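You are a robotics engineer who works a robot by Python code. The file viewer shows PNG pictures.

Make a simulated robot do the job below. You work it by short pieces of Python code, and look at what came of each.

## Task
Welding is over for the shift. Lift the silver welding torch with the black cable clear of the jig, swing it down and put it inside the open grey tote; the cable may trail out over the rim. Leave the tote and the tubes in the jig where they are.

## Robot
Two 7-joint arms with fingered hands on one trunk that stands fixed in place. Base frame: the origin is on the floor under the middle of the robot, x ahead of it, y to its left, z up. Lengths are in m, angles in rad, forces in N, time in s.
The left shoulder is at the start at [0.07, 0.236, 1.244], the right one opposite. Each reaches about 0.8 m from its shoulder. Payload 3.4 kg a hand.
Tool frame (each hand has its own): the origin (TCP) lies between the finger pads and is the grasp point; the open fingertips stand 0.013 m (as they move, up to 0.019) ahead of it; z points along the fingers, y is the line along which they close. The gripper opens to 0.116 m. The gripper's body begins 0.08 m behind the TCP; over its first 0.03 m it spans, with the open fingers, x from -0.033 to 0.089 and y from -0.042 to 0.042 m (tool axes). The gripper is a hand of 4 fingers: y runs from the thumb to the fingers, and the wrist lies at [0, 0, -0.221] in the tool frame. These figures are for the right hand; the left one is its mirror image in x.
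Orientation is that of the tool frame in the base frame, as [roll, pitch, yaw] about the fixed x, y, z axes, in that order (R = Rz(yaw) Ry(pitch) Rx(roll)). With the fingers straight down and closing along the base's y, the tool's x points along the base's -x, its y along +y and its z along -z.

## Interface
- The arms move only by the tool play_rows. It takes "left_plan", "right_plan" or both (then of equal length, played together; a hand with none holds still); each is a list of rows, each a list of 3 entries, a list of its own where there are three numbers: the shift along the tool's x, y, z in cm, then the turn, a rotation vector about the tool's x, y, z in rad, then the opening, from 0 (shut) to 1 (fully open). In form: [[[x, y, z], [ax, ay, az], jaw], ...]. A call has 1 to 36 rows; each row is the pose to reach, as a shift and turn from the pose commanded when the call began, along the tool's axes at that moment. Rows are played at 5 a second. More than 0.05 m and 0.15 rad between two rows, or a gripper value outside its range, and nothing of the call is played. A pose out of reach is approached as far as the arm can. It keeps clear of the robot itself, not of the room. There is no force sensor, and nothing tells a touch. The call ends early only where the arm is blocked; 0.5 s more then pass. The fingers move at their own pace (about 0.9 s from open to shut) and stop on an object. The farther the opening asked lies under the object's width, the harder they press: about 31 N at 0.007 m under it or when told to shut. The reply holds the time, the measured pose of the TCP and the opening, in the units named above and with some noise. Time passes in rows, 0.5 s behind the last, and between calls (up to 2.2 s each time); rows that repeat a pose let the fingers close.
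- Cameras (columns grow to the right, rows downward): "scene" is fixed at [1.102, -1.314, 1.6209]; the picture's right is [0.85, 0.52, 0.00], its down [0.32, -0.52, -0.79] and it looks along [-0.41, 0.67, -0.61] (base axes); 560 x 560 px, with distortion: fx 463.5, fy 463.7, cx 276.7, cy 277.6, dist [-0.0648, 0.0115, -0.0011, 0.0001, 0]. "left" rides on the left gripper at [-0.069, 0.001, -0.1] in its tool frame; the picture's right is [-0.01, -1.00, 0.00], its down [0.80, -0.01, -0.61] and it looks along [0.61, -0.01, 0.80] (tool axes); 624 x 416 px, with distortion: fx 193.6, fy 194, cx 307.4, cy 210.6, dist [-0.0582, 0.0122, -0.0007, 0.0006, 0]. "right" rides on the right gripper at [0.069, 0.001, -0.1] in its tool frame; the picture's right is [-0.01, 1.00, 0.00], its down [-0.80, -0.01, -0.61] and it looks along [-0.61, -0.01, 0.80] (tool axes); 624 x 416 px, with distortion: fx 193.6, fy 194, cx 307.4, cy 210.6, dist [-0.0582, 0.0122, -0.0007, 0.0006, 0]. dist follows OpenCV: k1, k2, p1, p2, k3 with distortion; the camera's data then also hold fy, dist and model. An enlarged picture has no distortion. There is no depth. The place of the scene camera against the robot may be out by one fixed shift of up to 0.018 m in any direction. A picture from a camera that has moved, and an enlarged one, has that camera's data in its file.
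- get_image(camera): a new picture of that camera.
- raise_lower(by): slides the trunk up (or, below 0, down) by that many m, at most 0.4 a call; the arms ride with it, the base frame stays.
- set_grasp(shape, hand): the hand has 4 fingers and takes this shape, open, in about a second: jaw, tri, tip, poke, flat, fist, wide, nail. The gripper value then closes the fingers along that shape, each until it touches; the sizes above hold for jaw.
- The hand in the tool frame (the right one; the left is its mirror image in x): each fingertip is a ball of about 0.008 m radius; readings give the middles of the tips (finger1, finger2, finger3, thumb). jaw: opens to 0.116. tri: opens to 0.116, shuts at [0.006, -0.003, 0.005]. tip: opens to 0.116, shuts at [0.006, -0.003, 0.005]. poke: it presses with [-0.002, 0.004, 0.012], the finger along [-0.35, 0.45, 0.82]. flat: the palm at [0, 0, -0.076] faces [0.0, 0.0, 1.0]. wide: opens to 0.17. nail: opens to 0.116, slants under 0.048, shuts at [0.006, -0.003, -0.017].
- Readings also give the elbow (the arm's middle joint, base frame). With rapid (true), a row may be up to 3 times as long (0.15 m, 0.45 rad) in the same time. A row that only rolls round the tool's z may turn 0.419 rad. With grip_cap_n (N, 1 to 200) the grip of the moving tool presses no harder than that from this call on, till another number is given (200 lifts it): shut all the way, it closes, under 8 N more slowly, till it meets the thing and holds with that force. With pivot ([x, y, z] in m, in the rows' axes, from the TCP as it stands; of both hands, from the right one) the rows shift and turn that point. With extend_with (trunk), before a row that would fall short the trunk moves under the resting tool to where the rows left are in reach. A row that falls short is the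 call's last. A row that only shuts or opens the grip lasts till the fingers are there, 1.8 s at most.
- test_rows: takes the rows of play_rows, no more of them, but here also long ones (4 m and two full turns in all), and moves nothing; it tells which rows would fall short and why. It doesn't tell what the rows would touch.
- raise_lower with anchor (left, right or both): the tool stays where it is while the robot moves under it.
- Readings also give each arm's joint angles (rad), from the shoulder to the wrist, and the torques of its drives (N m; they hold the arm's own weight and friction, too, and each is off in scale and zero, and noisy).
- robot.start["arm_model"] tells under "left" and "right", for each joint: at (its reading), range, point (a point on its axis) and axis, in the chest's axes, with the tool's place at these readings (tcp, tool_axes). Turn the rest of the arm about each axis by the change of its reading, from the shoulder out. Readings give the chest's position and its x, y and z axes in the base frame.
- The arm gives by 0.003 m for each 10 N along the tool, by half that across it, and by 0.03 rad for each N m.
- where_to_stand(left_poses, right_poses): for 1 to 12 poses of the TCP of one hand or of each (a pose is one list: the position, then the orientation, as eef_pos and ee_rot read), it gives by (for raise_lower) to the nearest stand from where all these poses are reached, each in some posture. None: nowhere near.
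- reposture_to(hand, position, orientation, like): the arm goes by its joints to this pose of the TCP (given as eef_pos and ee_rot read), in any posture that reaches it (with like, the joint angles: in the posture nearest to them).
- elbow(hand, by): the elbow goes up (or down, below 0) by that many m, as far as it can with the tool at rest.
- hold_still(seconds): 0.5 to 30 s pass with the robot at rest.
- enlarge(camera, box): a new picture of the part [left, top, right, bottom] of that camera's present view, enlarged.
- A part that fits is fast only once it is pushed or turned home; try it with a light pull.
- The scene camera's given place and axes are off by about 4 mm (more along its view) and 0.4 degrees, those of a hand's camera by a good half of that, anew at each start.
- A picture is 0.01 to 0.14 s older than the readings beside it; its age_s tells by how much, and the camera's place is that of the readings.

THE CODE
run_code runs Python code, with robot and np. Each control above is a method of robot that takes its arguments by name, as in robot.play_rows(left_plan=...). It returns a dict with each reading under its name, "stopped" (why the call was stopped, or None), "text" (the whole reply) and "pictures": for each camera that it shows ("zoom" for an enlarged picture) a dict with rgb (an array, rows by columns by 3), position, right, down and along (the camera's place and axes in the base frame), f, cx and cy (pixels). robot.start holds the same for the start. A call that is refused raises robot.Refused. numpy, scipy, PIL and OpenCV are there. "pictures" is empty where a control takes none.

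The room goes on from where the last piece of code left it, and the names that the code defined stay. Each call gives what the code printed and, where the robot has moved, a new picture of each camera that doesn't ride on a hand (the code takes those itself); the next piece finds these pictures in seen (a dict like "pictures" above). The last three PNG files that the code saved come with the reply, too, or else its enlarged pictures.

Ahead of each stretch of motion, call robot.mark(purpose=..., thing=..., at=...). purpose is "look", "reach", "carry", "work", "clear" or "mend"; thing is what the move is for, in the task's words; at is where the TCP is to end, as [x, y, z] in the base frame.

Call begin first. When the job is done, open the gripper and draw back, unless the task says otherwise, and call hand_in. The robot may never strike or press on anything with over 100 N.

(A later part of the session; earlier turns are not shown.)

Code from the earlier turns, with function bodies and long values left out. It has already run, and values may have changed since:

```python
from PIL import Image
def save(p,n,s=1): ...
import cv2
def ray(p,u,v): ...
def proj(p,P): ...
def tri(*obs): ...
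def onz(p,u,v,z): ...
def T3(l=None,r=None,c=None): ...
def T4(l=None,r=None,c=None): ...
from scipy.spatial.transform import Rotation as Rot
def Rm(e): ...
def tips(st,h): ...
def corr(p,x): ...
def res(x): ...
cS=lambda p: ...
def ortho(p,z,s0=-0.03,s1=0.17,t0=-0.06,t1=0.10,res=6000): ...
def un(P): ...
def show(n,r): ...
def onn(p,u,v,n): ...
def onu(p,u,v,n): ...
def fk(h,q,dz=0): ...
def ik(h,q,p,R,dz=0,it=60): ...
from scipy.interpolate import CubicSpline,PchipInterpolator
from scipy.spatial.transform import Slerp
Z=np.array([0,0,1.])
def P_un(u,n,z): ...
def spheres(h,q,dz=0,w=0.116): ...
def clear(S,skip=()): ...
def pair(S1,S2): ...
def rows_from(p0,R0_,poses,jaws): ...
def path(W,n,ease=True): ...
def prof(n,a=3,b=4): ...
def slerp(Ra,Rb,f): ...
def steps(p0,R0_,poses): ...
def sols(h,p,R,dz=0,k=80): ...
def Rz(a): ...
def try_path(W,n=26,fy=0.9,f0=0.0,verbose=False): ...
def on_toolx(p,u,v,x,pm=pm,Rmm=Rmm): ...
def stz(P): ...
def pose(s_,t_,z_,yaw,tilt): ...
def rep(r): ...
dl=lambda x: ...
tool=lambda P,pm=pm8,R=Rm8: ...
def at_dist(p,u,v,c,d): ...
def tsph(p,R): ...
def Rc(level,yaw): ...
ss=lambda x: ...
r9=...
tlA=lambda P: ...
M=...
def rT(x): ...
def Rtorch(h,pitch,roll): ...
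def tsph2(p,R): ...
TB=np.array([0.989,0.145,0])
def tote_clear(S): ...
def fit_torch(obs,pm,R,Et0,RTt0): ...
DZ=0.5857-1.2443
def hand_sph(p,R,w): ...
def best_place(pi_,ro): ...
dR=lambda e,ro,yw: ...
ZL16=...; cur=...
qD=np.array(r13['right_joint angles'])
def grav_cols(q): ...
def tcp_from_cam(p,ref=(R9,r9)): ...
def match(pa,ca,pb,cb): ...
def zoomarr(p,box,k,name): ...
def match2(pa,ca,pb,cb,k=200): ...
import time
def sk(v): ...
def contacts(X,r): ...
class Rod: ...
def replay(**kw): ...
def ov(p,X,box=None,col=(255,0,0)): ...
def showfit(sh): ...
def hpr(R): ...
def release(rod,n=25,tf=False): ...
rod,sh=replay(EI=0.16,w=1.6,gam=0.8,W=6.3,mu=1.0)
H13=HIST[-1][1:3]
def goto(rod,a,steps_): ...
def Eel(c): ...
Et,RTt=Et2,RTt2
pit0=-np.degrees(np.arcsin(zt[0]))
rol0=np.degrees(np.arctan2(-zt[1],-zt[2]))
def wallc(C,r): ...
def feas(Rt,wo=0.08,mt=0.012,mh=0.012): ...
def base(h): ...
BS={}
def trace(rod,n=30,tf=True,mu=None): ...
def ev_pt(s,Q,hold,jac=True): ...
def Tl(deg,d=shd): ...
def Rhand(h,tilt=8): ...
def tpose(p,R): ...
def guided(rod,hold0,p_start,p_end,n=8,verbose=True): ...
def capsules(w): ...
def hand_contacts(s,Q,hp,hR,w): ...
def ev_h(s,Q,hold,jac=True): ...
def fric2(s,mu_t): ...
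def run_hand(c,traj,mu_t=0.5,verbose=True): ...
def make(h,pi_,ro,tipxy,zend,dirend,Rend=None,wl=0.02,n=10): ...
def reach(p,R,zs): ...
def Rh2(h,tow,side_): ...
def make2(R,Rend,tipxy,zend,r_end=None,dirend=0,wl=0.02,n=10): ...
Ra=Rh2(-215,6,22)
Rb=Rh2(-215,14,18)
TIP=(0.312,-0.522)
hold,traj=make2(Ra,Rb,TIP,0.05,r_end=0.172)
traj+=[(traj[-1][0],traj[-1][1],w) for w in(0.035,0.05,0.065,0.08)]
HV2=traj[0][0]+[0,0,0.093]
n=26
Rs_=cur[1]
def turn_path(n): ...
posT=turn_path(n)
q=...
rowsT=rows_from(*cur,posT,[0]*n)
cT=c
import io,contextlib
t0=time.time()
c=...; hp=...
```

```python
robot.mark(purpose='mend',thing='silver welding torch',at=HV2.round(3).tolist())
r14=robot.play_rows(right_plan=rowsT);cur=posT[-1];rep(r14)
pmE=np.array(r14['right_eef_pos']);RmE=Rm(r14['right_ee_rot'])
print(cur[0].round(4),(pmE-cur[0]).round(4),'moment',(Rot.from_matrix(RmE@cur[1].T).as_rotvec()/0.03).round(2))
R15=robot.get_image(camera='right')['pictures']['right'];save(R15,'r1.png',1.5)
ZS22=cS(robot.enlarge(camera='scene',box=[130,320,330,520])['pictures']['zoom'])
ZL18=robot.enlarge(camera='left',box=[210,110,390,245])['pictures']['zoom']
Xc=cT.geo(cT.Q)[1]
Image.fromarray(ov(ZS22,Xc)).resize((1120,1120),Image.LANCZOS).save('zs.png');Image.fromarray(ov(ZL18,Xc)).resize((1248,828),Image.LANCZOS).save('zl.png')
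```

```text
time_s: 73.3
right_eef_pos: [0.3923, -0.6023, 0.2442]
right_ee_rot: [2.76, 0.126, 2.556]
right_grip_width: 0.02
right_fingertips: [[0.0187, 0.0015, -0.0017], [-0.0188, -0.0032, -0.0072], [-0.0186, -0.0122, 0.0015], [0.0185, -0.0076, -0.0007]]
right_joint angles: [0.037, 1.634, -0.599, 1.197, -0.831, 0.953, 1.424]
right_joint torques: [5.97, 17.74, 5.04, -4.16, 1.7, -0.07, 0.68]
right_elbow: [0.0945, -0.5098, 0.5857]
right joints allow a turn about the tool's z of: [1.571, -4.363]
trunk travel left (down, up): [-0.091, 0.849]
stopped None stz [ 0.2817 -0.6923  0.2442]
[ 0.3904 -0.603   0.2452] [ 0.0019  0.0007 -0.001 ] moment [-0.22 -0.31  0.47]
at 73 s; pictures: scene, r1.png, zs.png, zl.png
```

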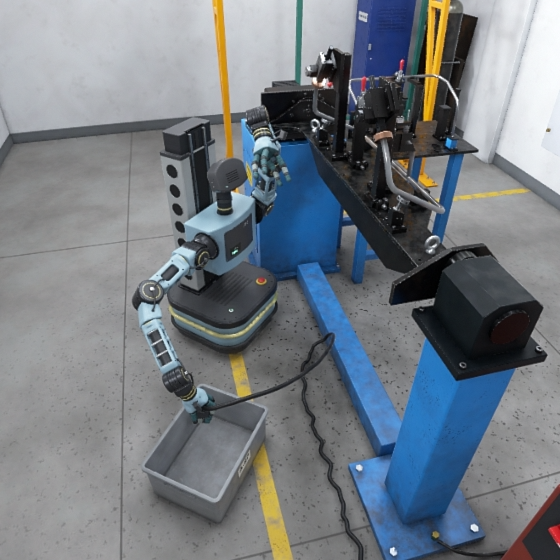

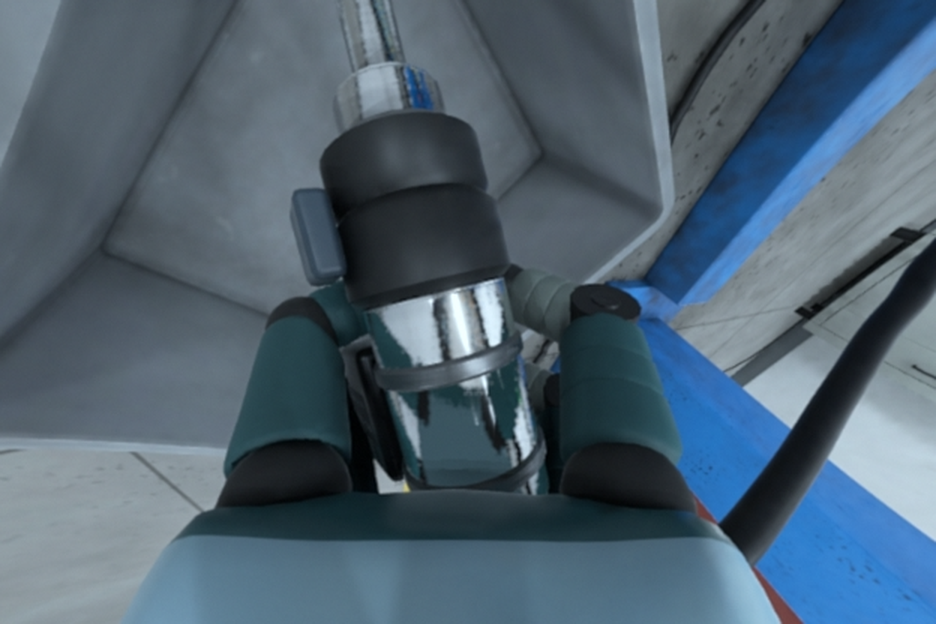

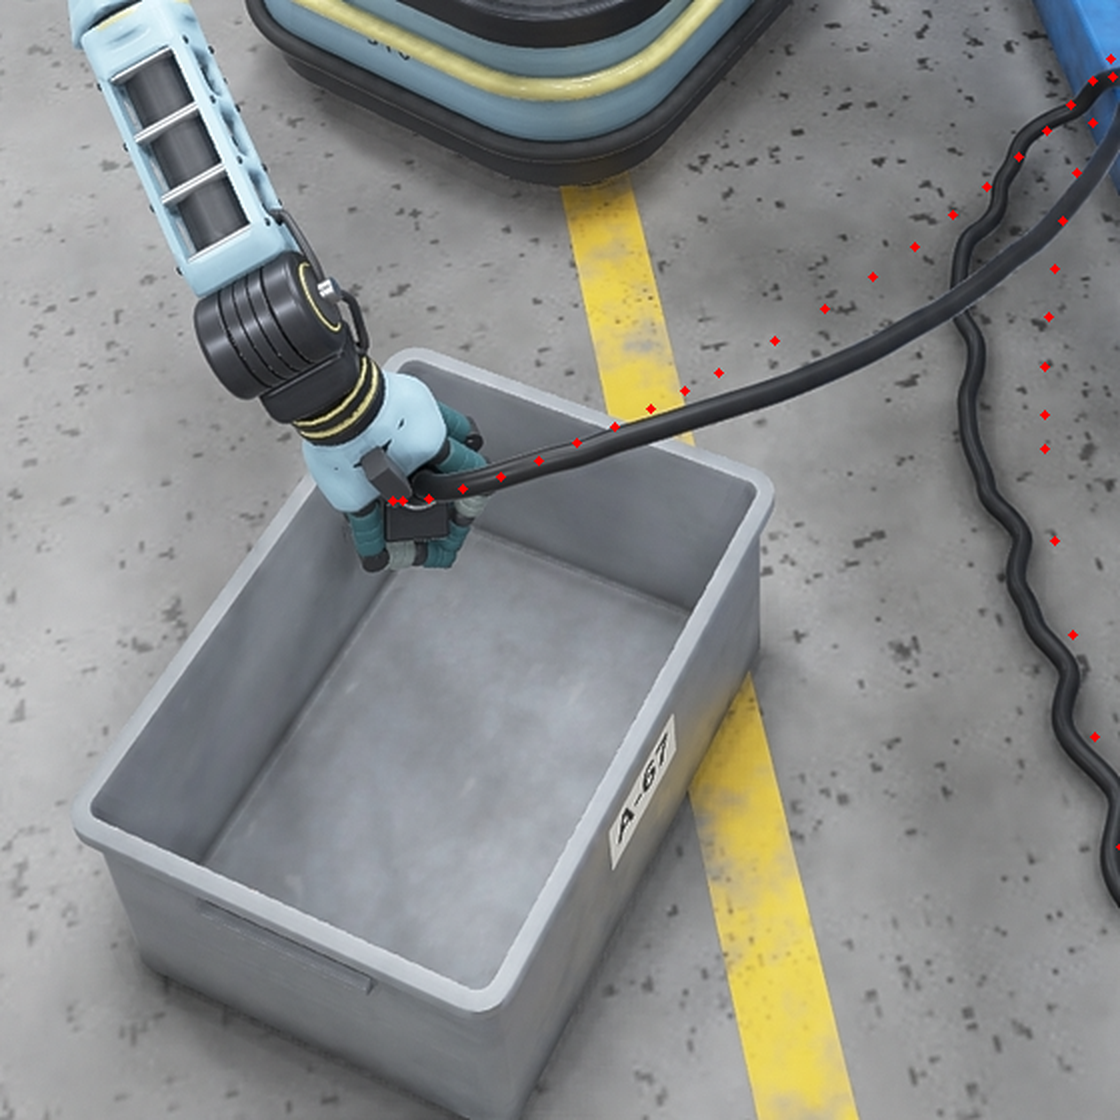

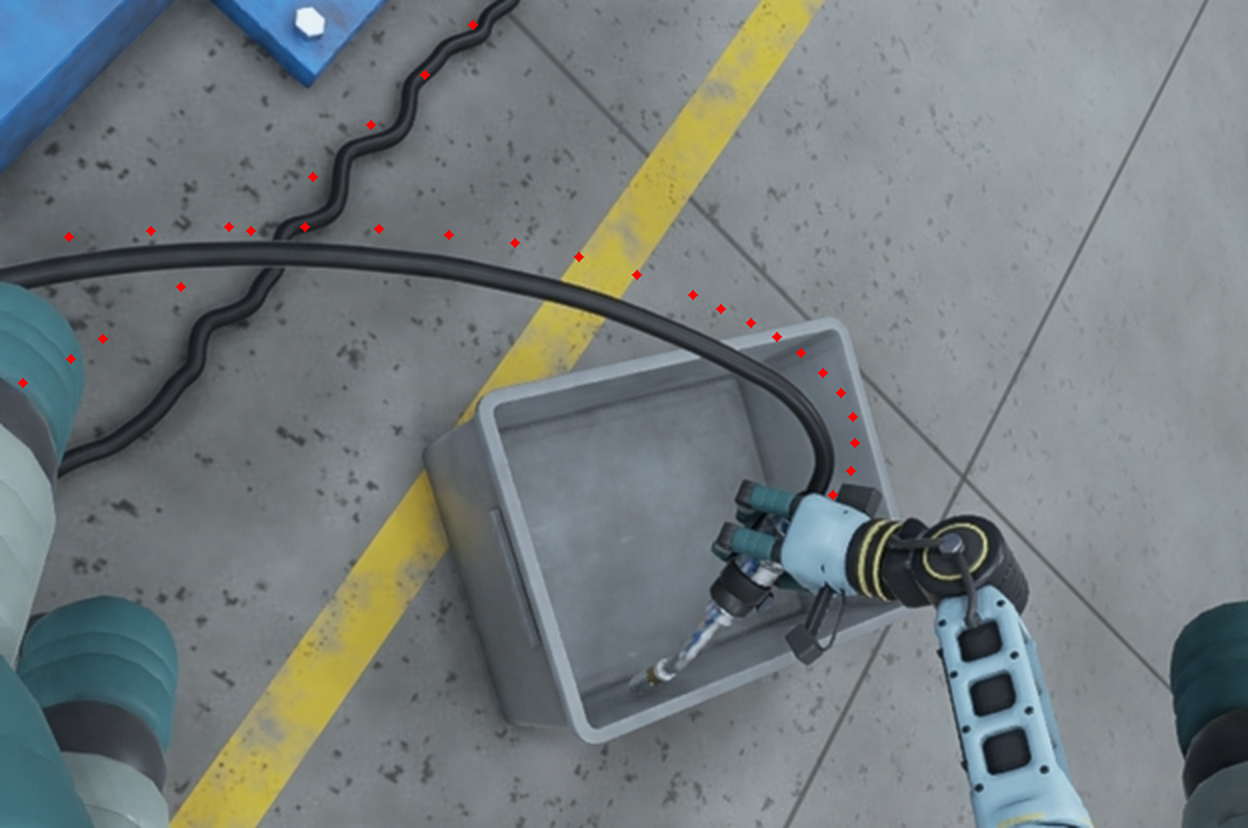

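```python
Et3,RTt3=fit_torch([('collar',ZL18,717/2,613/2),('white',ZL18,667/2,669/2),('end',ZL18,637/2,686/2),('button',R15,313/1.5,235/1.5),('collar',R15,385/1.5,88/1.5),('exit',ZS22,417/2,487/2),('button',ZL18,763/2,602/2)],pmE,RmE,Et,RTt)
print(Et3.round(3),RTt3.T.round(3))
Et,RTt=Et3,RTt3
print(tote_clear(tsph2(pmE,RmE)))
ZL19=robot.enlarge(camera='left',box=[280,180,350,228])['pictures']['zoom']
im=ZL19['rgb'].copy()
for k in('exit','collar','white','end','button'):
    u,v=proj(ZL19,pmE+RmE@(Et+RTt@np.array(M[k])))[0];cv2.circle(im,(int(u),int(v)),2,(255,0,0),-1)
Image.fromarray(im).resize((1248,828),Image.LANCZOS).save('zl.png')
hE=tpose(pmE,RmE);cE=cT.copy();cE.move(tpose(*posT[-1]) if False else (cT.pose()),hE,n=3);print(cE.wrench(hE,pmE))
```

```text
res 0.0022 exit [ 0.402 -0.63   0.321] heading/pitch/roll [149.5 -41.8 -72.6] end [ 0.263 -0.57   0.102]
[-0.033  0.011 -0.074] [[ 0.822 -0.248  0.513]
 [-0.557 -0.539  0.632]
 [ 0.119 -0.805 -0.581]]
((-0.008, 'noz', '-x'), (0.088, 'wire'))
(array([41.27550434,  6.56993302, -6.80567995]), array([ 0.7355968 , -6.34525901, -1.89919655]))
at 73 s; pictures: zl.png
```

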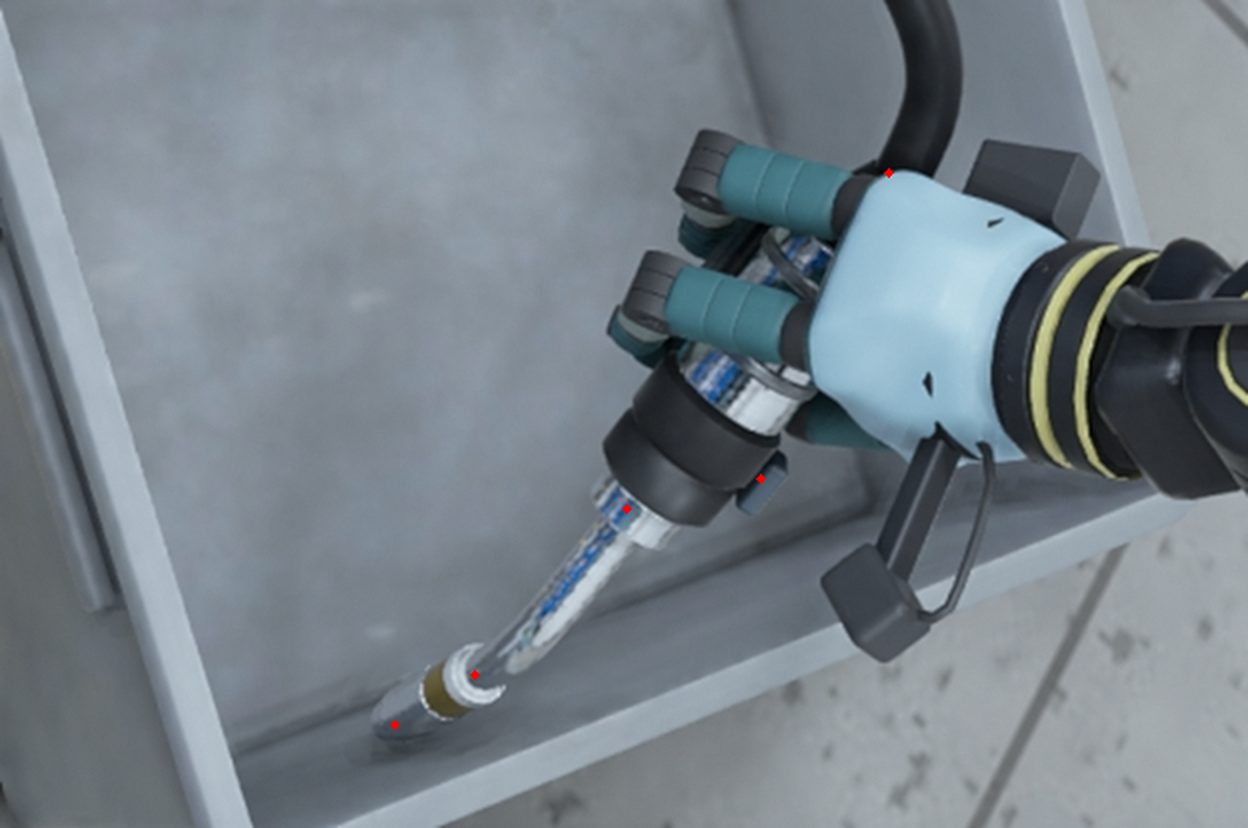

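```python
print([onz(ZL18,u/2,v/2,0.18) for u,v in[(487,398),(838,322),(592,738)]],[onz(ZL16,u/2,v/2,0.18) for u,v in[(468,303),(870,220),(588,692)]])
zt=RTt.T@Z;pit0=-np.degrees(np.arcsin(zt[0]));rol0=np.degrees(np.arctan2(-zt[1],-zt[2]));print(pit0,rol0)
hE=(hE[0]+0.012*TB,hE[1]);cE=cT.copy();cE.move(cT.pose(),hE,n=3);print([x.round(2) for x in cE.wrench(hE,pmE)])
t0=time.time();OPT=[]
for h in(-215,-230):
  for tow,sd_ in[(10,22),(10,32)]:
    for tip in[(0.312,-0.52),(0.335,-0.512)]:
        Ra=Rh2(h,tow,sd_);Rb=Rh2(h,15,min(sd_,24))
        hold,traj=make2(Ra,Rb,tip,0.05,r_end=0.185,n=8)
        cl=min(tote_clear(hand_sph(*t))[0] for t in traj);rc_=max(reach(t[0],t[1],0.50) for t in traj)
        traj+=[(traj[-1][0],traj[-1][1],w) for w in(0.035,0.05,0.065,0.08)]
        c=goto(cE,hE,[hold]);c2,Fm=run_hand(c,traj,verbose=False)
        print(h,tow,sd_,tip,hpr(hold[1]),traj[0][0].round(3),traj[-1][0].round(3),cl,rc_,c.wrench(hold,traj[0][0])[1].round(2),'Fmax %.0f'%Fm,release(c2,n=8,tf=True)[1],round(time.time()-t0))
```

```text
[array([ 0.5218, -0.4369,  0.18  ]), array([ 0.5725, -0.8111,  0.18  ]), array([ 0.2372, -0.4778,  0.18  ])] [array([ 0.5247, -0.4362,  0.18  ]), array([ 0.5736, -0.8153,  0.18  ]), array([ 0.2369, -0.4775,  0.18  ])]
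-30.835603188466468 -47.39995922531178
[array([ 2.48,  0.89, -6.8 ]), array([-0.1 , -0.58,  0.12])]
-215 10 22 (0.312, -0.52) [129. -38. -76.] [ 0.426 -0.603  0.151] [ 0.459 -0.627  0.05 ] (0.04, 'kn', '+x') 0.578 [-0.23 -0.28  0.38] Fmax 6 exit [ 0.489 -0.653  0.035] hpr [ 155.   -1. -165.] top 0.053 comz 0.031 a[-0.17 0.02] b[-0.10 0.07] dE 0.01 3
-215 10 22 (0.335, -0.512) [129. -38. -76.] [ 0.449 -0.595  0.151] [ 0.482 -0.619  0.05 ] (0.016, 'kn', '+x') 0.584 [-0.24 -0.24  0.38] Fmax 10 exit [ 0.495 -0.676  0.036] hpr [ 147.   -1. -164.] top 0.054 comz 0.031 a[-0.17 0.04] b[-0.07 0.08] dE 0.12 6
-215 10 32 (0.312, -0.52) [123. -35. -87.] [ 0.414 -0.62   0.149] [ 0.442 -0.647  0.05 ] (0.03, 'wrist', '-x') 0.589 [-0.27 -0.34  0.38] Fmax 7 exit [ 0.482 -0.668  0.037] hpr [ 157.    0. -158.] top 0.057 comz 0.034 a[-0.15 0.03] b[-0.12 0.06] dE -0.00 9
-215 10 32 (0.335, -0.512) [123. -35. -87.] [ 0.437 -0.612  0.149] [ 0.465 -0.639  0.05 ] (0.038, 'kn', '+x') 0.594 [-0.27 -0.31  0.38] Fmax 7 exit [ 0.492 -0.663  0.035] hpr [ 154.   -1. -166.] top 0.053 comz 0.031 a[-0.17 0.03] b[-0.10 0.07] dE 0.00 11
-230 10 22 (0.312, -0.52) [114. -38. -76.] [ 0.401 -0.629  0.151] [ 0.427 -0.661  0.05 ] (0.023, 'wrist', '-x') 0.566 [-0.31 -0.31  0.51] Fmax 30 exit [ 0.469 -0.686  0.039] hpr [ 147.    1. -151.] top 0.061 comz 0.036 a[-0.16 0.05] b[-0.11 0.05] dE -0.00 14
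-230 10 22 (0.335, -0.512) [114. -38. -76.] [ 0.424 -0.621  0.151] [ 0.45  -0.653  0.05 ] (0.038, 'wrist', '-x') 0.571 [-0.31 -0.27  0.51] Fmax 19 exit [ 0.487 -0.68   0.037] hpr [ 146.   -0. -160.] top 0.056 comz 0.033 a[-0.17 0.04] b[-0.08 0.07] dE 0.00 17
-230 10 32 (0.312, -0.52) [108. -35. -87.] [ 0.385 -0.643  0.149] [ 0.404 -0.677  0.05 ] (0.005, 'neck', '-x') 0.571 [-0.36 -0.35  0.48] Fmax 19 exit [ 0.451 -0.708  0.041] hpr [ 142.    3. -143.] top 0.066 comz 0.039 a[-0.15 0.07] b[-0.11 0.04] dE -0.00 20
-230 10 32 (0.335, -0.512) [108. -35. -87.] [ 0.408 -0.635  0.149] [ 0.427 -0.669  0.05 ] (0.017, 'wrist', '-x') 0.575 [-0.36 -0.33  0.48] Fmax 15 exit [ 0.471 -0.701  0.039] hpr [ 142.    1. -151.] top 0.061 comz 0.036 a[-0.16 0.06] b[-0.09 0.06] dE -0.00 22
at 73 s; pictures: none, as the robot has not moved
```

```python
Ra=Rh2(-220,10,28);Rb=Rh2(-220,15,22);TIP=(0.325,-0.525)
hold,traj=make2(Ra,Rb,TIP,0.05,r_end=0.185,n=10)
print(hpr(hold[1]),traj[0][0].round(3),traj[-1][0].round(3),min(tote_clear(hand_sph(*t))[0] for t in traj),max(reach(t[0],t[1],0.50) for t in traj))
defl=RmE@cur[1].T;offp=pmE-cur[0]
tgt=(traj[0][0]+[0,0,0.092]-offp,defl.T@Ra)
n=7;f=prof(n,2,3)
pos=[(cur[0]+(tgt[0]-cur[0])*x,R) for x,R in zip(f,slerp(cur[1],tgt[1],f))]
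print(steps(*cur,pos),[tote_clear(tsph2(p+offp,defl@R))[0] for p,R in pos])
rows=rows_from(*cur,pos,[0]*n);tt=robot.test_rows(right_plan=rows)['text'];print(tt)
print(min(clear(spheres('left',r9['left_joint angles'],dz),skip=('wing',)) for dz in(-0.66,-0.70,-0.75)))
if tt.startswith('every row'):
    robot.mark(purpose='carry',thing='silver welding torch',at=traj[0][0].round(3).tolist())
    r15=robot.play_rows(right_plan=rows);cur=pos[-1]
    r16=robot.raise_lower(by=-0.085);rep(r16);print(r16['chest position'])
    dzt=r16['chest position'][2]-r15['chest position'][2];cur=(cur[0]+[0,0,dzt],cur[1]);DZ=r16['chest position'][2]-1.2443
    pmF=np.array(r16['right_eef_pos']);RmF=Rm(r16['right_ee_rot'])
    print((pmF-cur[0]).round(4),'moment',(Rot.from_matrix(RmF@cur[1].T).as_rotvec()/0.03).round(2))
    R16=robot.get_image(camera='right')['pictures']['right'];save(R16,'r1.png',1.5)
    ZS23=cS(robot.enlarge(camera='scene',box=[135,365,285,525])['pictures']['zoom']);save(ZS23,'zs.png',2)
    ZL20=robot.enlarge(camera='left',box=[270,160,380,235])['pictures']['zoom'];save(ZL20,'zl.png',2)
```

```text
[120. -36. -83.] [ 0.423 -0.627  0.15 ] [ 0.451 -0.656  0.05 ] (0.04, 'wrist', '-x') 0.588
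(np.float64(0.008114083211697539), 0.0889538269826184) [(-0.008, 'noz', '-x'), (0.001, 'noz', '-x'), (0.014, 'noz', '-x'), (0.029, 'noz', '-x'), (0.042, 'noz', '-x'), (0.048, 'noz', '+y'), (0.046, 'noz', '+y')]
every row is in reach
right fingertips at the last pose, as now bent (base frame): [[0.412, -0.611, 0.245], [0.427, -0.647, 0.248], [0.423, -0.649, 0.236], [0.406, -0.616, 0.24]]
(0.09, 'elbow', 'bed')
time_s: 77.1
right_eef_pos: [0.4224, -0.6271, 0.1577]
right_ee_rot: [2.627, 0.023, 2.141]
right_grip_width: 0.0219
right_fingertips: [[0.0192, 0.0021, -0.003], [-0.0185, -0.0037, -0.0081], [-0.0186, -0.0122, 0.0015], [0.0183, -0.009, -0.0019]]
right_joint angles: [0.169, 1.463, -0.543, 0.997, -0.92, 1.009, 1.759]
right_joint torques: [7.1, 17.85, 5.29, -3.24, 2.08, -0.23, 0.83]
right_elbow: [0.1027, -0.5066, 0.4575]
trunk travel left (down, up): [-0.006, 0.934]
stopped None stz [ 0.3194 -0.7023  0.1577]
[0.0014, -0.0016, 0.4995]
[0.001  0.0006 0.0002] moment [-0.24 -0.17  0.37]
at 77 s; pictures: scene, r1.png, zs.png, zl.png
```

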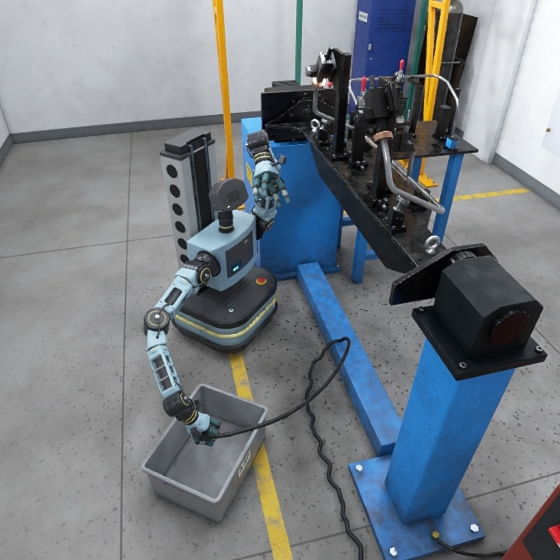

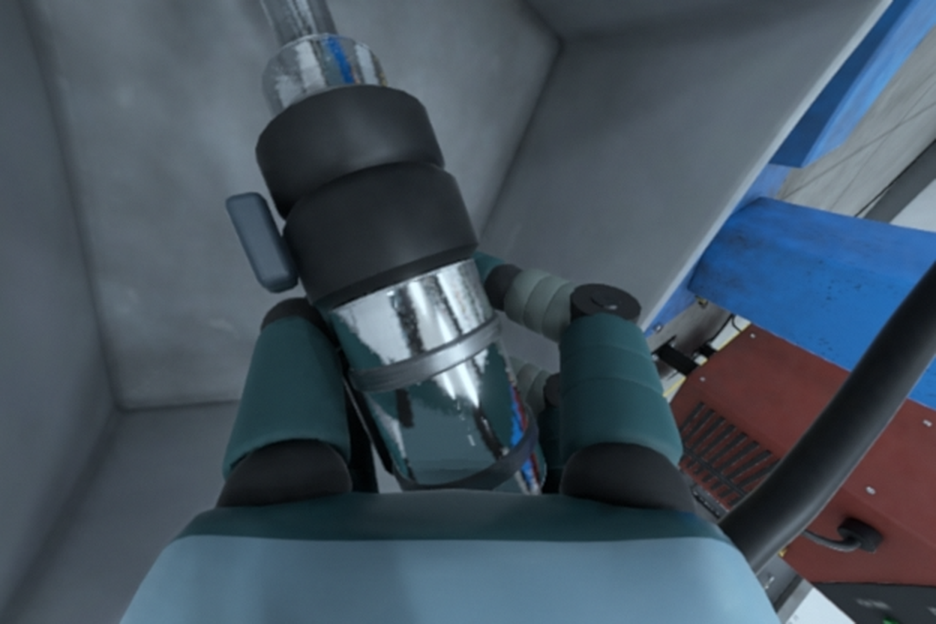

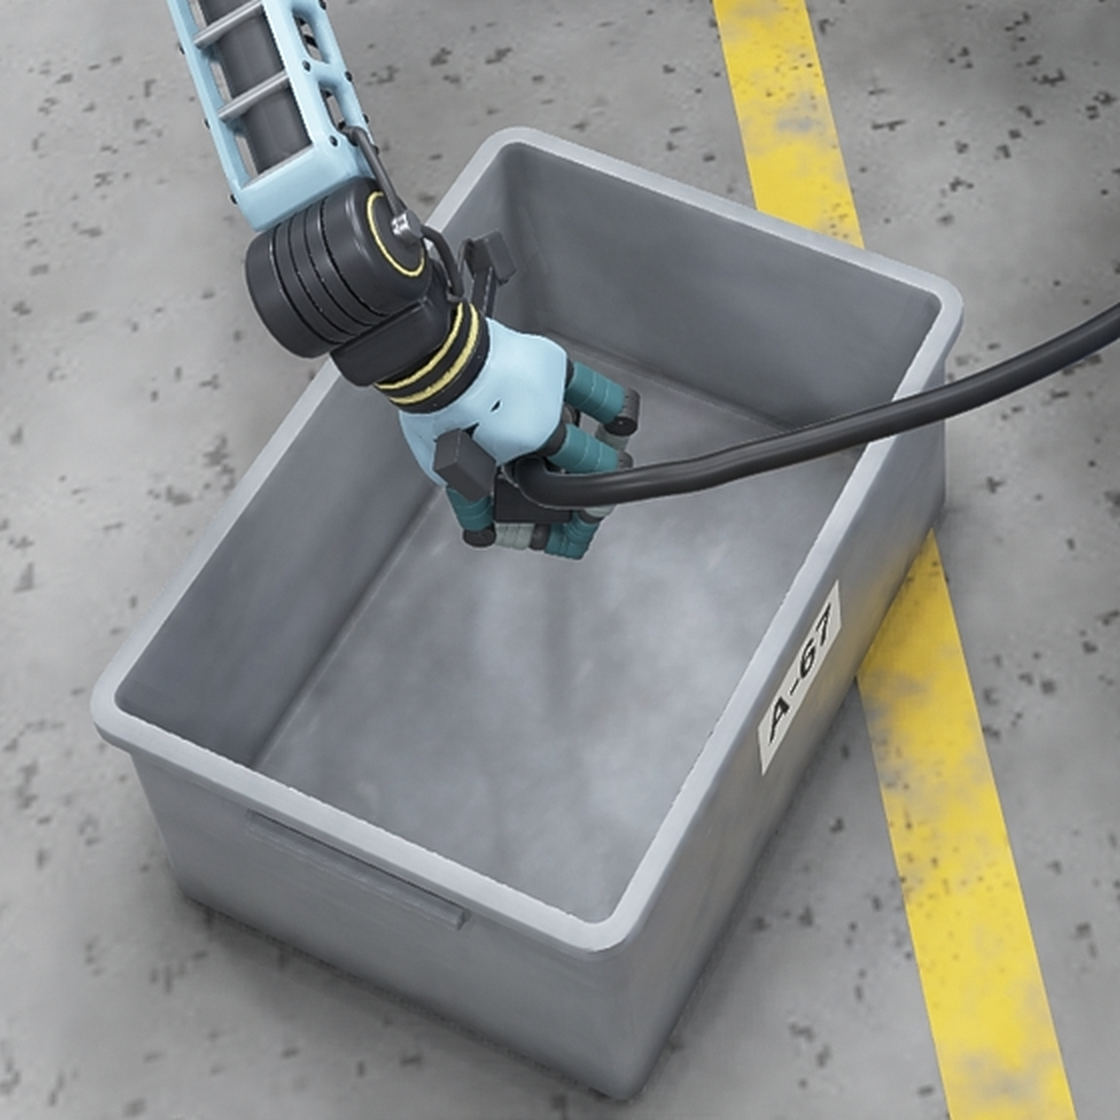

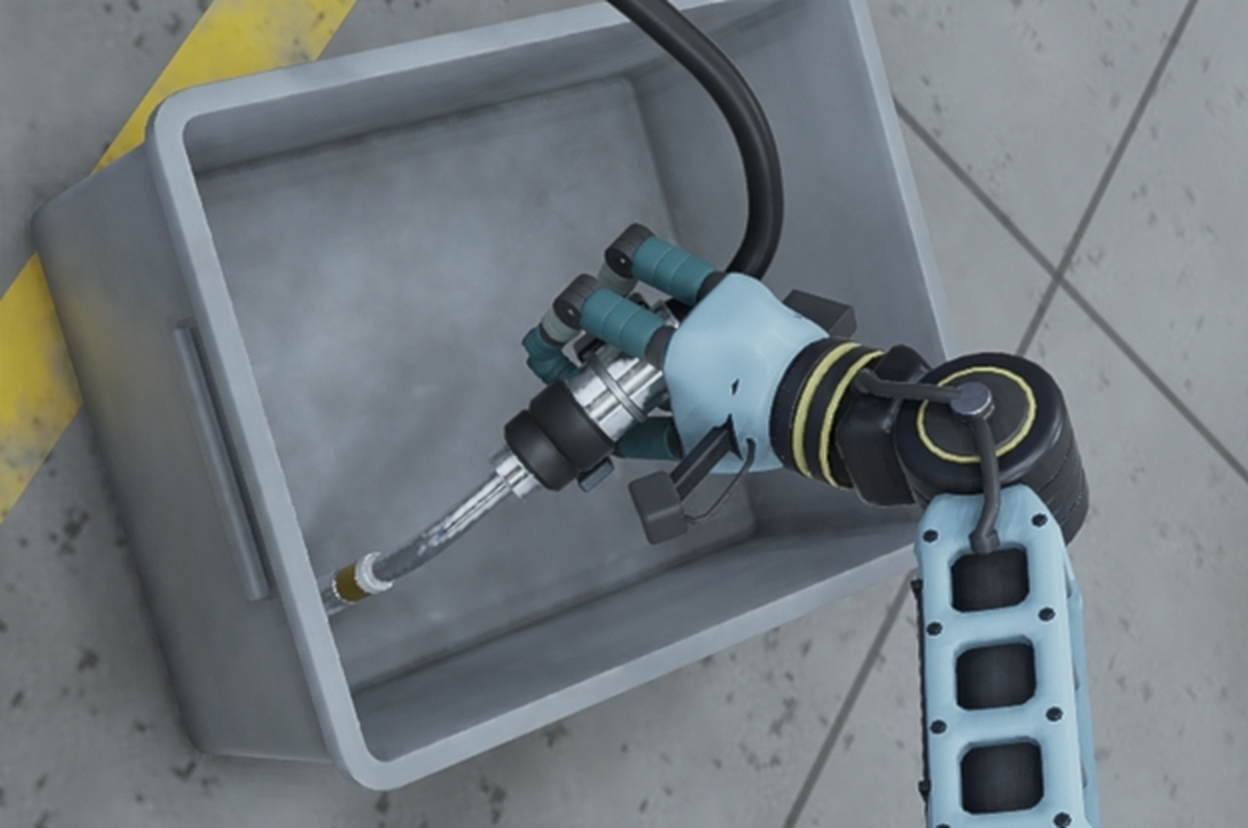

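```python
Et4,RTt4=fit_torch([('collar',ZL20,507/2,477/2),('white',ZL20,370/2,572/2),('button',R16,256/1.5,243/1.5),('collar',R16,317/1.5,66/1.5),('exit',ZS23,530/2,478/2),('button',ZL20,600/2,478/2)],pmF,RmF,Et,RTt)
print(Et4.round(3),RTt4.T.round(3));Et,RTt=Et4,RTt4
hF=tpose(pmF,RmF);print(tote_clear(tsph2(pmF,RmF)))
dzF=max(0,0.006-tote_clear(tsph2(pmF,RmF))[1][0]);hF=(hF[0]+[0,0,dzF],hF[1])
cF=goto(cE,hE,[hF]);print([x.round(2) for x in cF.wrench(hF,pmF)])
en=hF[0]+hF[1]@np.array(M['end']);print(en.round(3))
def arc(pend,Rend,wl=0.02,n=10,bul=1.0):
    e=np.array([en[0],en[1],0.016]);v0=pmF-e;v1=np.array(pend)-e
    sph=lambda v:np.array([np.linalg.norm(v),np.arcsin(v[2]/np.linalg.norm(v)),np.arctan2(v[1],v[0])])
    a,b=sph(v0),sph(v1);out=[(pmF,RmF,0.0),(pmF,RmF,wl/2)];f=prof(n,2,3)
    for x,Rr in zip(f,slerp(RmF,Rend,f)):
        r_,el,az=a+(b-a)*x;out.append((e+r_*np.array([np.cos(el)*np.cos(az),np.cos(el)*np.sin(az),np.sin(el)]),Rr,wl))
    return out,a[0],b[0]
t0=time.time()
for pend in[(0.445,-0.652,0.05),(0.44,-0.66,0.05),(0.45,-0.645,0.05)]:
    traj,ra,rb=arc(pend,Rb)
    cl=min(tote_clear(hand_sph(*t))[0] for t in traj);rc_=max(reach(t[0],t[1],0.4995) for t in traj)
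    traj+=[(traj[-1][0],traj[-1][1],w) for w in(0.035,0.05,0.065,0.08)]
    for mt in(0.3,0.8):
        c2,Fm=run_hand(cF,traj,mu_t=mt,verbose=(pend[0]==0.445 and mt==0.8))
        print(pend,round(ra,3),round(rb,3),cl,rc_,'Fmax %.0f'%Fm,release(c2,n=8,tf=True)[1],round(time.time()-t0))
```

```text
res 0.0028 exit [ 0.419 -0.662  0.225] heading/pitch/roll [130.  -34.3 -91.1] end [ 0.307 -0.527  0.025]
[-0.029  0.014 -0.069] [[ 0.832 -0.36   0.422]
 [-0.538 -0.333  0.775]
 [-0.138 -0.871 -0.471]]
((0.036, 'noz', '-x'), (0.011, 'wire'))
[array([ 0.04,  0.77, -6.88]), array([-0.32, -0.37,  0.3 ])]
[ 0.307 -0.527  0.025]
(0.445, -0.652, 0.05) 0.209 0.19 (0.036, 'wrist', '-x') 0.582 Fmax 25 exit [ 0.483 -0.69   0.035] hpr [ 142.   -2. -168.] top 0.052 comz 0.030 a[-0.17 0.05] b[-0.07 0.07] dE -0.00 3
   [ 0.422 -0.627  0.158] 0.0 [ 126.  -37. -107.] com [ 0.385 -0.607  0.164] F [ 1.7 -3.3  6.7] end [ 0.338 -0.512  0.018] E 2.00 [np.int64(3), np.int64(4), np.int64(6)] ((0.068, 'palm', '-x'), (0.147, 'tip'))
   [ 0.422 -0.627  0.158] 0.01 [ 127.  -38. -111.] com [ 0.387 -0.606  0.16 ] F [-0.2 -0.4  5.9] end [ 0.341 -0.512  0.014] E 1.96 [np.int64(3), np.int64(4), np.int64(6)] ((0.068, 'palm', '-x'), (0.145, 'tip'))
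   [ 0.424 -0.629  0.153] 0.02 [ 131.  -38. -121.] com [ 0.388 -0.608  0.156] F [-1.2 -0.2  1.1] end [ 0.34  -0.51   0.013] E 1.92 [np.int64(3), np.int64(4), np.int64(6)] ((0.067, 'palm', '-x'), (0.138, 'tip'))
   [ 0.429 -0.634  0.142] 0.02 [ 133.  -38. -133.] com [ 0.387 -0.615  0.151] F [-0.3  0.1 -1.3] end [ 0.341 -0.51   0.013] E 1.90 [np.int64(3), np.int64(4), np.int64(8)] ((0.066, 'palm', '-x'), (0.127, 'tip'))
   [ 0.434 -0.638  0.129] 0.02 [ 134.  -37. -139.] com [ 0.388 -0.619  0.144] F [ 18.2  -2.9 -37.2] end [ 0.339 -0.506  0.013] E 1.88 [np.int64(3), np.int64(8), np.int64(9)] ((0.064, 'cam', '-x'), (0.113, 'tip'))
   [ 0.438 -0.642  0.115] 0.02 [ 135.  -33. -144.] com [ 0.395 -0.626  0.134] F [ 1.4  3.2 -9.2] end [ 0.338 -0.505  0.013] E 1.83 [np.int64(3), np.int64(4), np.int64(8)] ((0.063, 'cam', '-x'), (0.099, 'tip'))
   [ 0.441 -0.646  0.102] 0.02 [ 133.  -27. -138.] com [ 0.4   -0.631  0.124] F [ 1.4  2.3 -1.4] end [ 0.338 -0.504  0.013] E 1.78 [np.int64(4), np.int64(5), np.int64(8)] ((0.062, 'kn', '+x'), (0.086, 'tip'))
   [ 0.443 -0.648  0.088] 0.02 [ 133.  -21. -135.] com [ 0.407 -0.636  0.113] F [-0.5  1.9  1.8] end [ 0.337 -0.504  0.014] E 1.73 [np.int64(2), np.int64(4), np.int64(5)] ((0.06, 'kn', '+x'), (0.071, 'tip'))
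   [ 0.444 -0.65   0.074] 0.02 [ 132.  -15. -130.] com [ 0.413 -0.642  0.099] F [-0.2  1.5  3.1] end [ 0.337 -0.503  0.014] E 1.67 [np.int64(2), np.int64(4), np.int64(5)] ((0.053, 'wrist', '-x'), (0.057, 'tip'))
   [ 0.445 -0.651  0.061] 0.02 [ 132.  -10. -128.] com [ 0.419 -0.649  0.086] F [-0.4 -0.9  4.4] end [ 0.337 -0.506  0.014] E 1.61 [np.int64(0), np.int64(2), np.int64(4), np.int64(5)] ((0.044, 'wrist', '-x'), (0.045, 'tip'))
   [ 0.445 -0.652  0.053] 0.02 [ 133.   -8. -133.] com [ 0.421 -0.653  0.078] F [ 0.3 -1.3  4.5] end [ 0.338 -0.507  0.014] E 1.57 [np.int64(0), np.int64(2), np.int64(4), np.int64(5)] ((0.038, 'wrist', '-x'), (0.037, 'tip'))
   [ 0.445 -0.652  0.05 ] 0.02 [ 133.   -8. -138.] com [ 0.423 -0.656  0.073] F [ 1.1 -1.8  4.7] end [ 0.34  -0.508  0.014] E 1.55 [np.int64(0), np.int64(2), np.int64(4), np.int64(5)] ((0.036, 'wrist', '-x'), (0.034, 'tip'))
   [ 0.445 -0.652  0.05 ] 0.035 [ 135.   -5. -141.] com [ 0.427 -0.656  0.064] F [ 1.4 -1.2  4.5] end [ 0.34  -0.507  0.014] E 1.51 [np.int64(2), np.int64(4)] ((0.036, 'wrist', '-x'), (0.024, 'tip'))
   [ 0.445 -0.652  0.05 ] 0.05 [ 138.   -3. -148.] com [ 0.434 -0.654  0.052] F [ 3.1 -0.4  4.9] end [ 0.341 -0.506  0.014] E 1.45 [np.int64(2), np.int64(4)] ((0.036, 'wrist', '-x'), (0.021, 'tip'))
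   [ 0.445 -0.652  0.05 ] 0.065 [ 143.   -2. -163.] com [ 0.445 -0.648  0.036] F [3.8 1.5 2. ] end [ 0.341 -0.503  0.014] E 1.38 [np.int64(4)] ((0.036, 'wrist', '-x'), (0.018, 'tip'))
   [ 0.445 -0.652  0.05 ] 0.08 [ 144.   -2. -168.] com [ 0.444 -0.649  0.03 ] F [0. 0. 0.] end [ 0.339 -0.504  0.014] E 1.35 [] ((0.036, 'wrist', '-x'), (0.014, 'tip'))
(0.445, -0.652, 0.05) 0.209 0.19 (0.036, 'wrist', '-x') 0.582 Fmax 41 exit [ 0.508 -0.709  0.035] hpr [ 144.   -2. -168.] top 0.052 comz 0.030 a[-0.15 0.08] b[-0.05 0.09] dE 0.00 5
(0.44, -0.66, 0.05) 0.209 0.192 (0.032, 'wrist', '-x') 0.586 Fmax 29 exit [ 0.482 -0.696  0.035] hpr [ 140.   -2. -168.] top 0.052 comz 0.030 a[-0.17 0.06] b[-0.06 0.07] dE -0.00 8
(0.44, -0.66, 0.05) 0.209 0.192 (0.032, 'wrist', '-x') 0.586 Fmax 48 exit [ 0.497 -0.716  0.035] hpr [ 141.   -2. -168.] top 0.052 comz 0.030 a[-0.15 0.08] b[-0.05 0.08] dE 0.00 10
(0.45, -0.645, 0.05) 0.209 0.189 (0.04, 'wrist', '-x') 0.579 Fmax 22 exit [ 0.491 -0.678  0.036] hpr [ 146.   -0. -162.] top 0.055 comz 0.032 a[-0.17 0.04] b[-0.07 0.08] dE -0.00 13
(0.45, -0.645, 0.05) 0.209 0.189 (0.04, 'wrist', '-x') 0.579 Fmax 42 exit [ 0.512 -0.709  0.035] hpr [ 144.   -2. -169.] top 0.052 comz 0.030 a[-0.15 0.08] b[-0.05 0.09] dE 0.00 16
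at 77 s; pictures: none, as the robot has not moved
```

```python
def arc2(pend,Rend,wl,n=11,bulge=0.012):
    e=np.array([0.325,-0.518,0.016]);v0=pmF-e;v1=np.array(pend)-e
    sph=lambda v:np.array([np.linalg.norm(v),np.arcsin(v[2]/np.linalg.norm(v)),np.arctan2(v[1],v[0])])
    a,b=sph(v0),sph(v1);out=[(pmF-[0,0,0.003],RmF,0.0),(pmF-[0,0,0.005],RmF,wl/2)];f=0.04+0.96*prof(n,2,3)
    for x,Rr in zip(f,slerp(RmF,Rend,f)):
        r_,el,az=a+(b-a)*x;r_+=bulge*np.sin(np.pi*x**0.7);out.append((e+r_*np.array([np.cos(el)*np.cos(az),np.cos(el)*np.sin(az),np.sin(el)]),Rr,wl))
    return out
best=None
for wl,bu in[(0.02,0.012),(0.026,0.008),(0.026,0.015)]:
    traj=arc2((0.448,-0.649,0.048),Rb,wl,bulge=bu);rc_=max(reach(t[0],t[1],0.4995) for t in traj)
    c2,Fm=run_hand(cF,traj+[(traj[-1][0],traj[-1][1],w) for w in(0.04,0.055,0.07,0.08)],mu_t=0.6,verbose=False)
    print(wl,bu,rc_,'Fmax %.0f'%Fm,release(c2,n=8,tf=True)[1])
    if rc_<0.586 and(best is None or Fm<best[0]):best=(Fm,traj)
traj=best[1];offp=pmF-cur[0];defl=RmF@cur[1].T
pos=[(p-offp,defl.T@R) for p,R,w in traj];jw=[w/0.116 for p,R,w in traj]
rows=rows_from(*cur,pos,jw);tt=robot.test_rows(right_plan=rows)['text'];print(tt,steps(*cur,pos),best[0])
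if tt.startswith('every row') and best[0]<30:
    robot.mark(purpose='carry',thing='silver welding torch',at=traj[-1][0].round(3).tolist())
    r17=robot.play_rows(right_plan=rows);cur=pos[-1];rep(r17)
    pmG=np.array(r17['right_eef_pos']);RmG=Rm(r17['right_ee_rot'])
    print((pmG-cur[0]).round(4),'moment',(Rot.from_matrix(RmG@cur[1].T).as_rotvec()/0.03).round(2))
    R17=robot.get_image(camera='right')['pictures']['right'];save(R17,'r1.png',1.5)
    ZS24=cS(robot.enlarge(camera='scene',box=[135,365,285,525])['pictures']['zoom']);save(ZS24,'zs.png',2)
    ZL21=robot.enlarge(camera='left',box=[270,160,380,235])['pictures']['zoom'];save(ZL21,'zl.png',2)
```

```text
0.02 0.012 0.582 Fmax 7 exit [ 0.51  -0.711  0.035] hpr [ 144.   -2. -169.] top 0.052 comz 0.030 a[-0.14 0.08] b[-0.05 0.09] dE 0.00
0.026 0.008 0.582 Fmax 6 exit [ 0.511 -0.71   0.035] hpr [ 145.   -2. -169.] top 0.052 comz 0.030 a[-0.14 0.08] b[-0.05 0.09] dE 0.00
0.026 0.015 0.582 Fmax 6 exit [ 0.51  -0.708  0.035] hpr [ 146.   -2. -169.] top 0.052 comz 0.030 a[-0.14 0.08] b[-0.06 0.09] dE 0.00
every row is in reach
right fingertips at the last pose, as now bent (base frame): [[0.438, -0.632, 0.05], [0.451, -0.668, 0.057], [0.449, -0.671, 0.045], [0.431, -0.638, 0.044]] (np.float64(0.013815888485748566), 0.014452619514991527) 6.316084959224698
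time_s: 80.4
right_eef_pos: [0.4452, -0.6504, 0.0516]
right_ee_rot: [2.695, 0.122, 2.115]
right_grip_width: 0.0272
right_fingertips: [[0.0195, 0.0179, 0.0044], [-0.0193, 0.0204, 0.0039], [-0.0187, -0.0202, 0.0042], [0.0186, -0.0222, 0.0038]]
right_joint angles: [0.653, 0.963, -0.593, 0.288, -1.363, 1.023, 1.477]
right_joint torques: [6.34, 8.81, 0.88, 0.82, 0.55, 0.22, 0.33]
right_elbow: [0.19, -0.4525, 0.3789]
right joints allow a turn about the tool's z of: [1.571, -4.538]
trunk travel left (down, up): [-0.006, 0.934]
stopped None stz [ 0.3498 -0.7139  0.0516]
[-0.0018 -0.0008  0.0038] moment [0.14 0.04 0.22]
at 81 s; pictures: scene, r1.png, zs.png, zl.png
```

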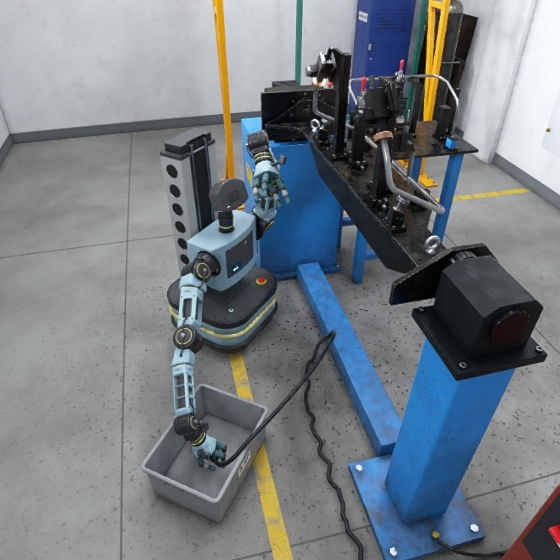

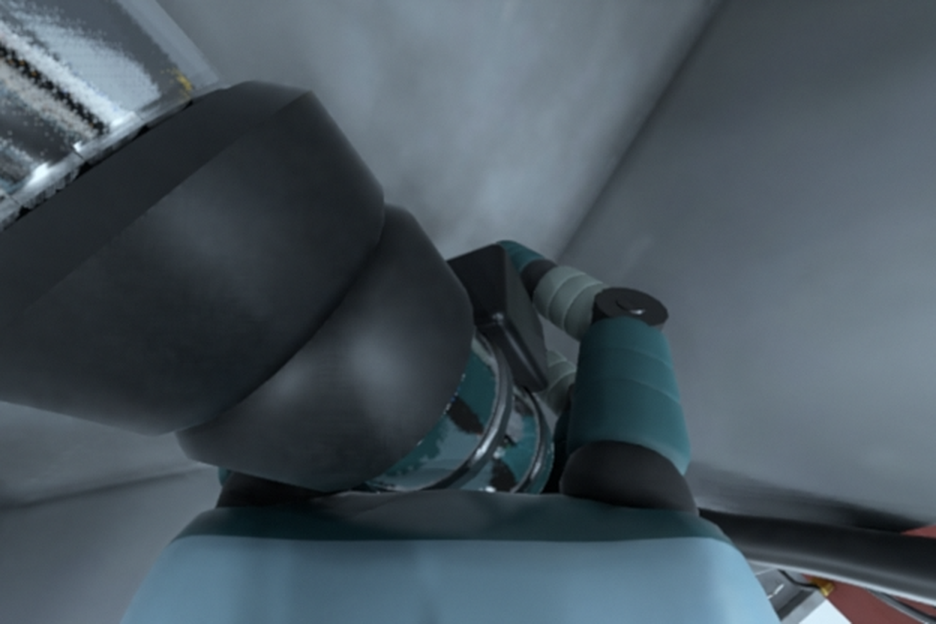

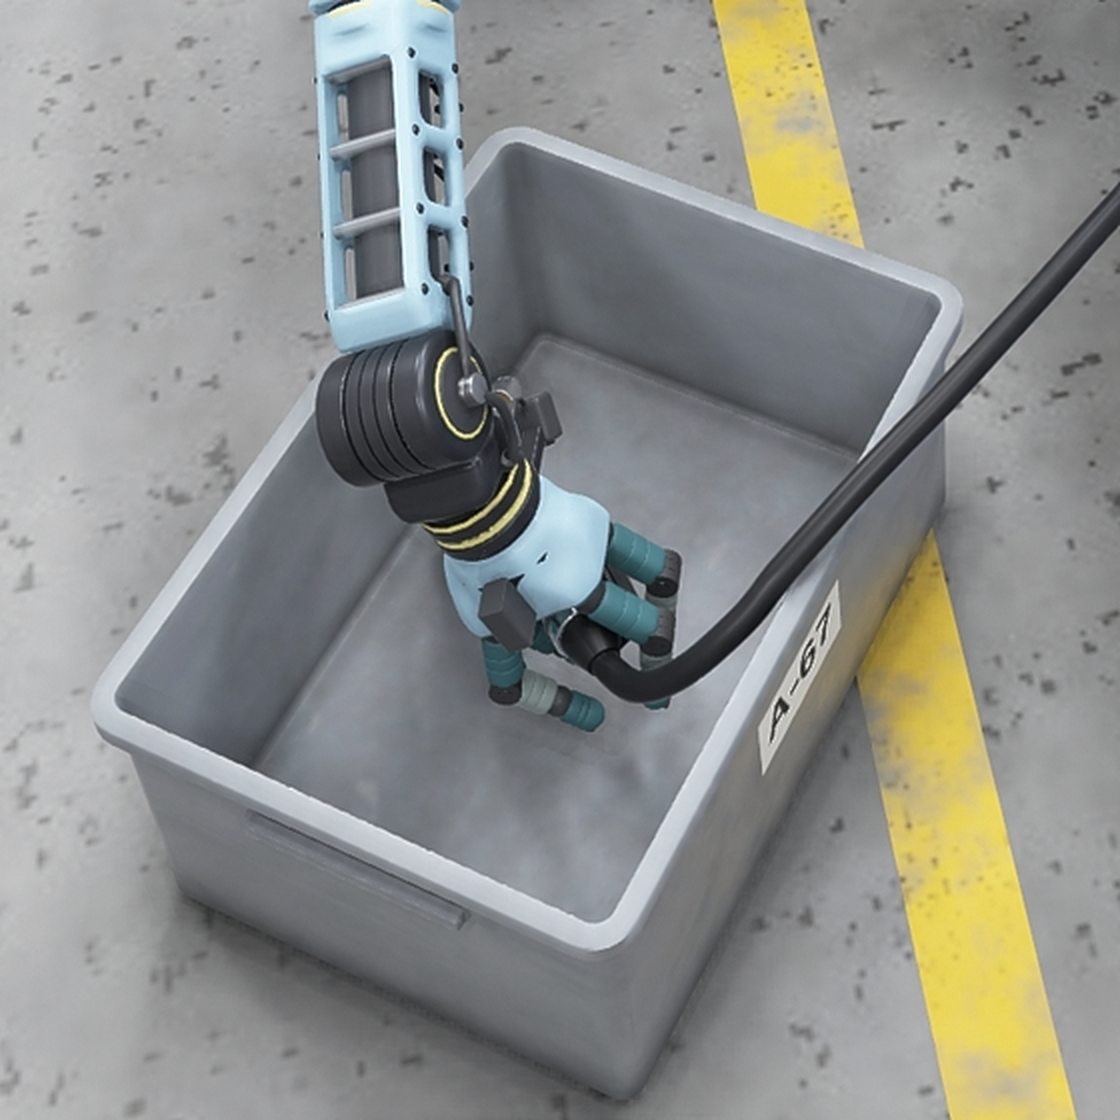

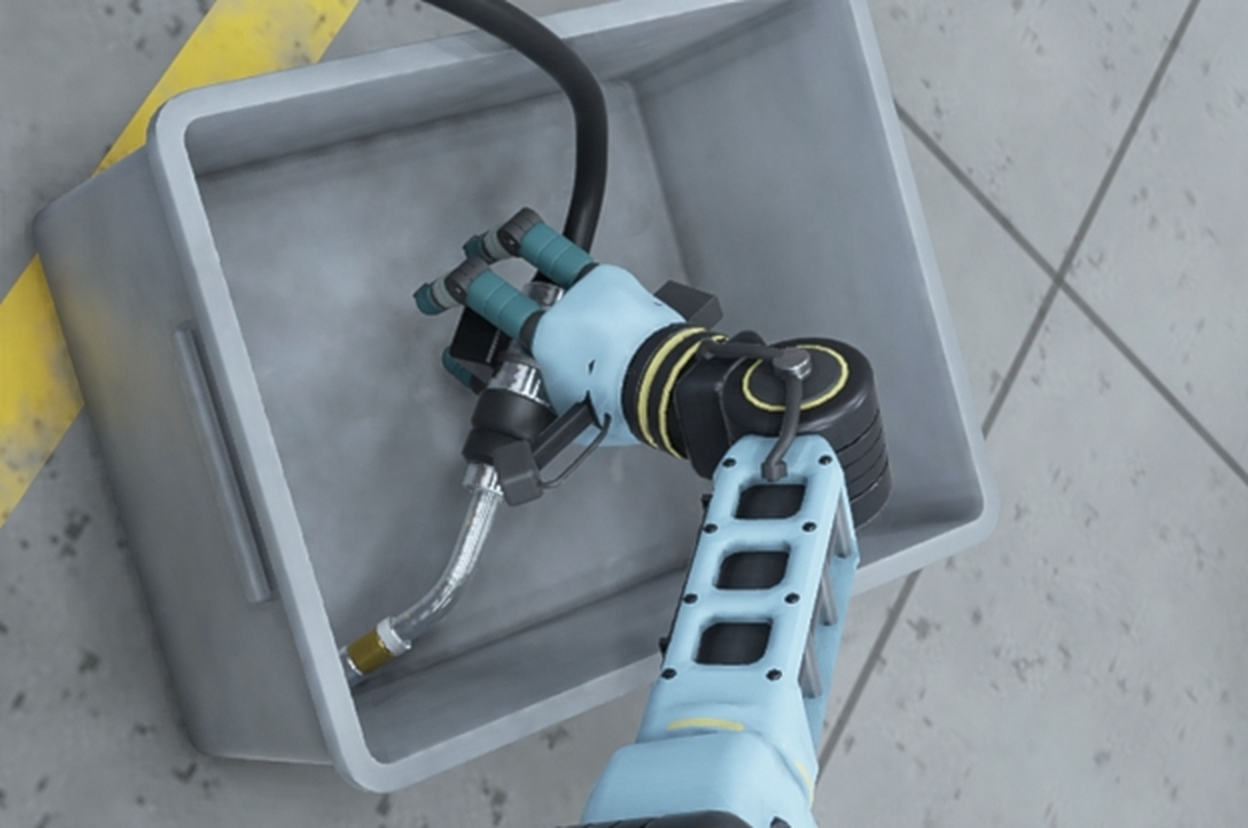

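```python
R0g=RmG.T@Rtorch(155,-5,-135);E0g=RmG.T@(np.array([0.47,-0.68,0.1])-pmG)
Et5,RTt5=fit_torch([('collar',ZL21,483/2,484/2),('white',ZL21,393/2,636/2),('exit',ZS24,604/2,660/2),('exit',ZL21,572/2,252/2),('white',ZS24,512/2,390/2)],pmG,RmG,E0g,R0g)
print(Et5.round(3),RTt5.T.round(3))
Et,RTt=Et5,RTt5;print(tote_clear(tsph2(pmG,RmG)))
def draw(p,name,sz):
    im=p['rgb'].copy()
    for c in list(M.values())+[(0.165,0,0),(0.07,0.035,0.021),(0.07,0.035,-0.021),(0.028,0.035,-0.021),(0.028,0.035,0.021)]:
        u,v=proj(p,pmG+RmG@(Et+RTt@np.array(c)))[0]
        if abs(u)<3000 and abs(v)<3000:cv2.circle(im,(int(u),int(v)),2,(255,0,0),-1)
    Image.fromarray(im).resize(sz,Image.LANCZOS).save(name)
draw(ZL21,'zl.png',(1248,828));draw(R17,'r1.png',(936,624))
ZS25=cS(robot.enlarge(camera='scene',box=[180,405,260,485])['pictures']['zoom']);draw(ZS25,'zs.png',(1120,1120))
```

```text
res 0.0071 exit [ 0.46  -0.672  0.109] heading/pitch/roll [ 150.1   -7.8 -159.4] end [ 0.272 -0.493  0.051]
[-0.033  0.025 -0.048] [[ 0.877 -0.445 -0.18 ]
 [ 0.45   0.633  0.63 ]
 [-0.167 -0.634  0.755]]
((0.001, 'wire', '+y'), (0.043, 'noz'))
at 81 s; pictures: zl.png, r1.png, zs.png
```

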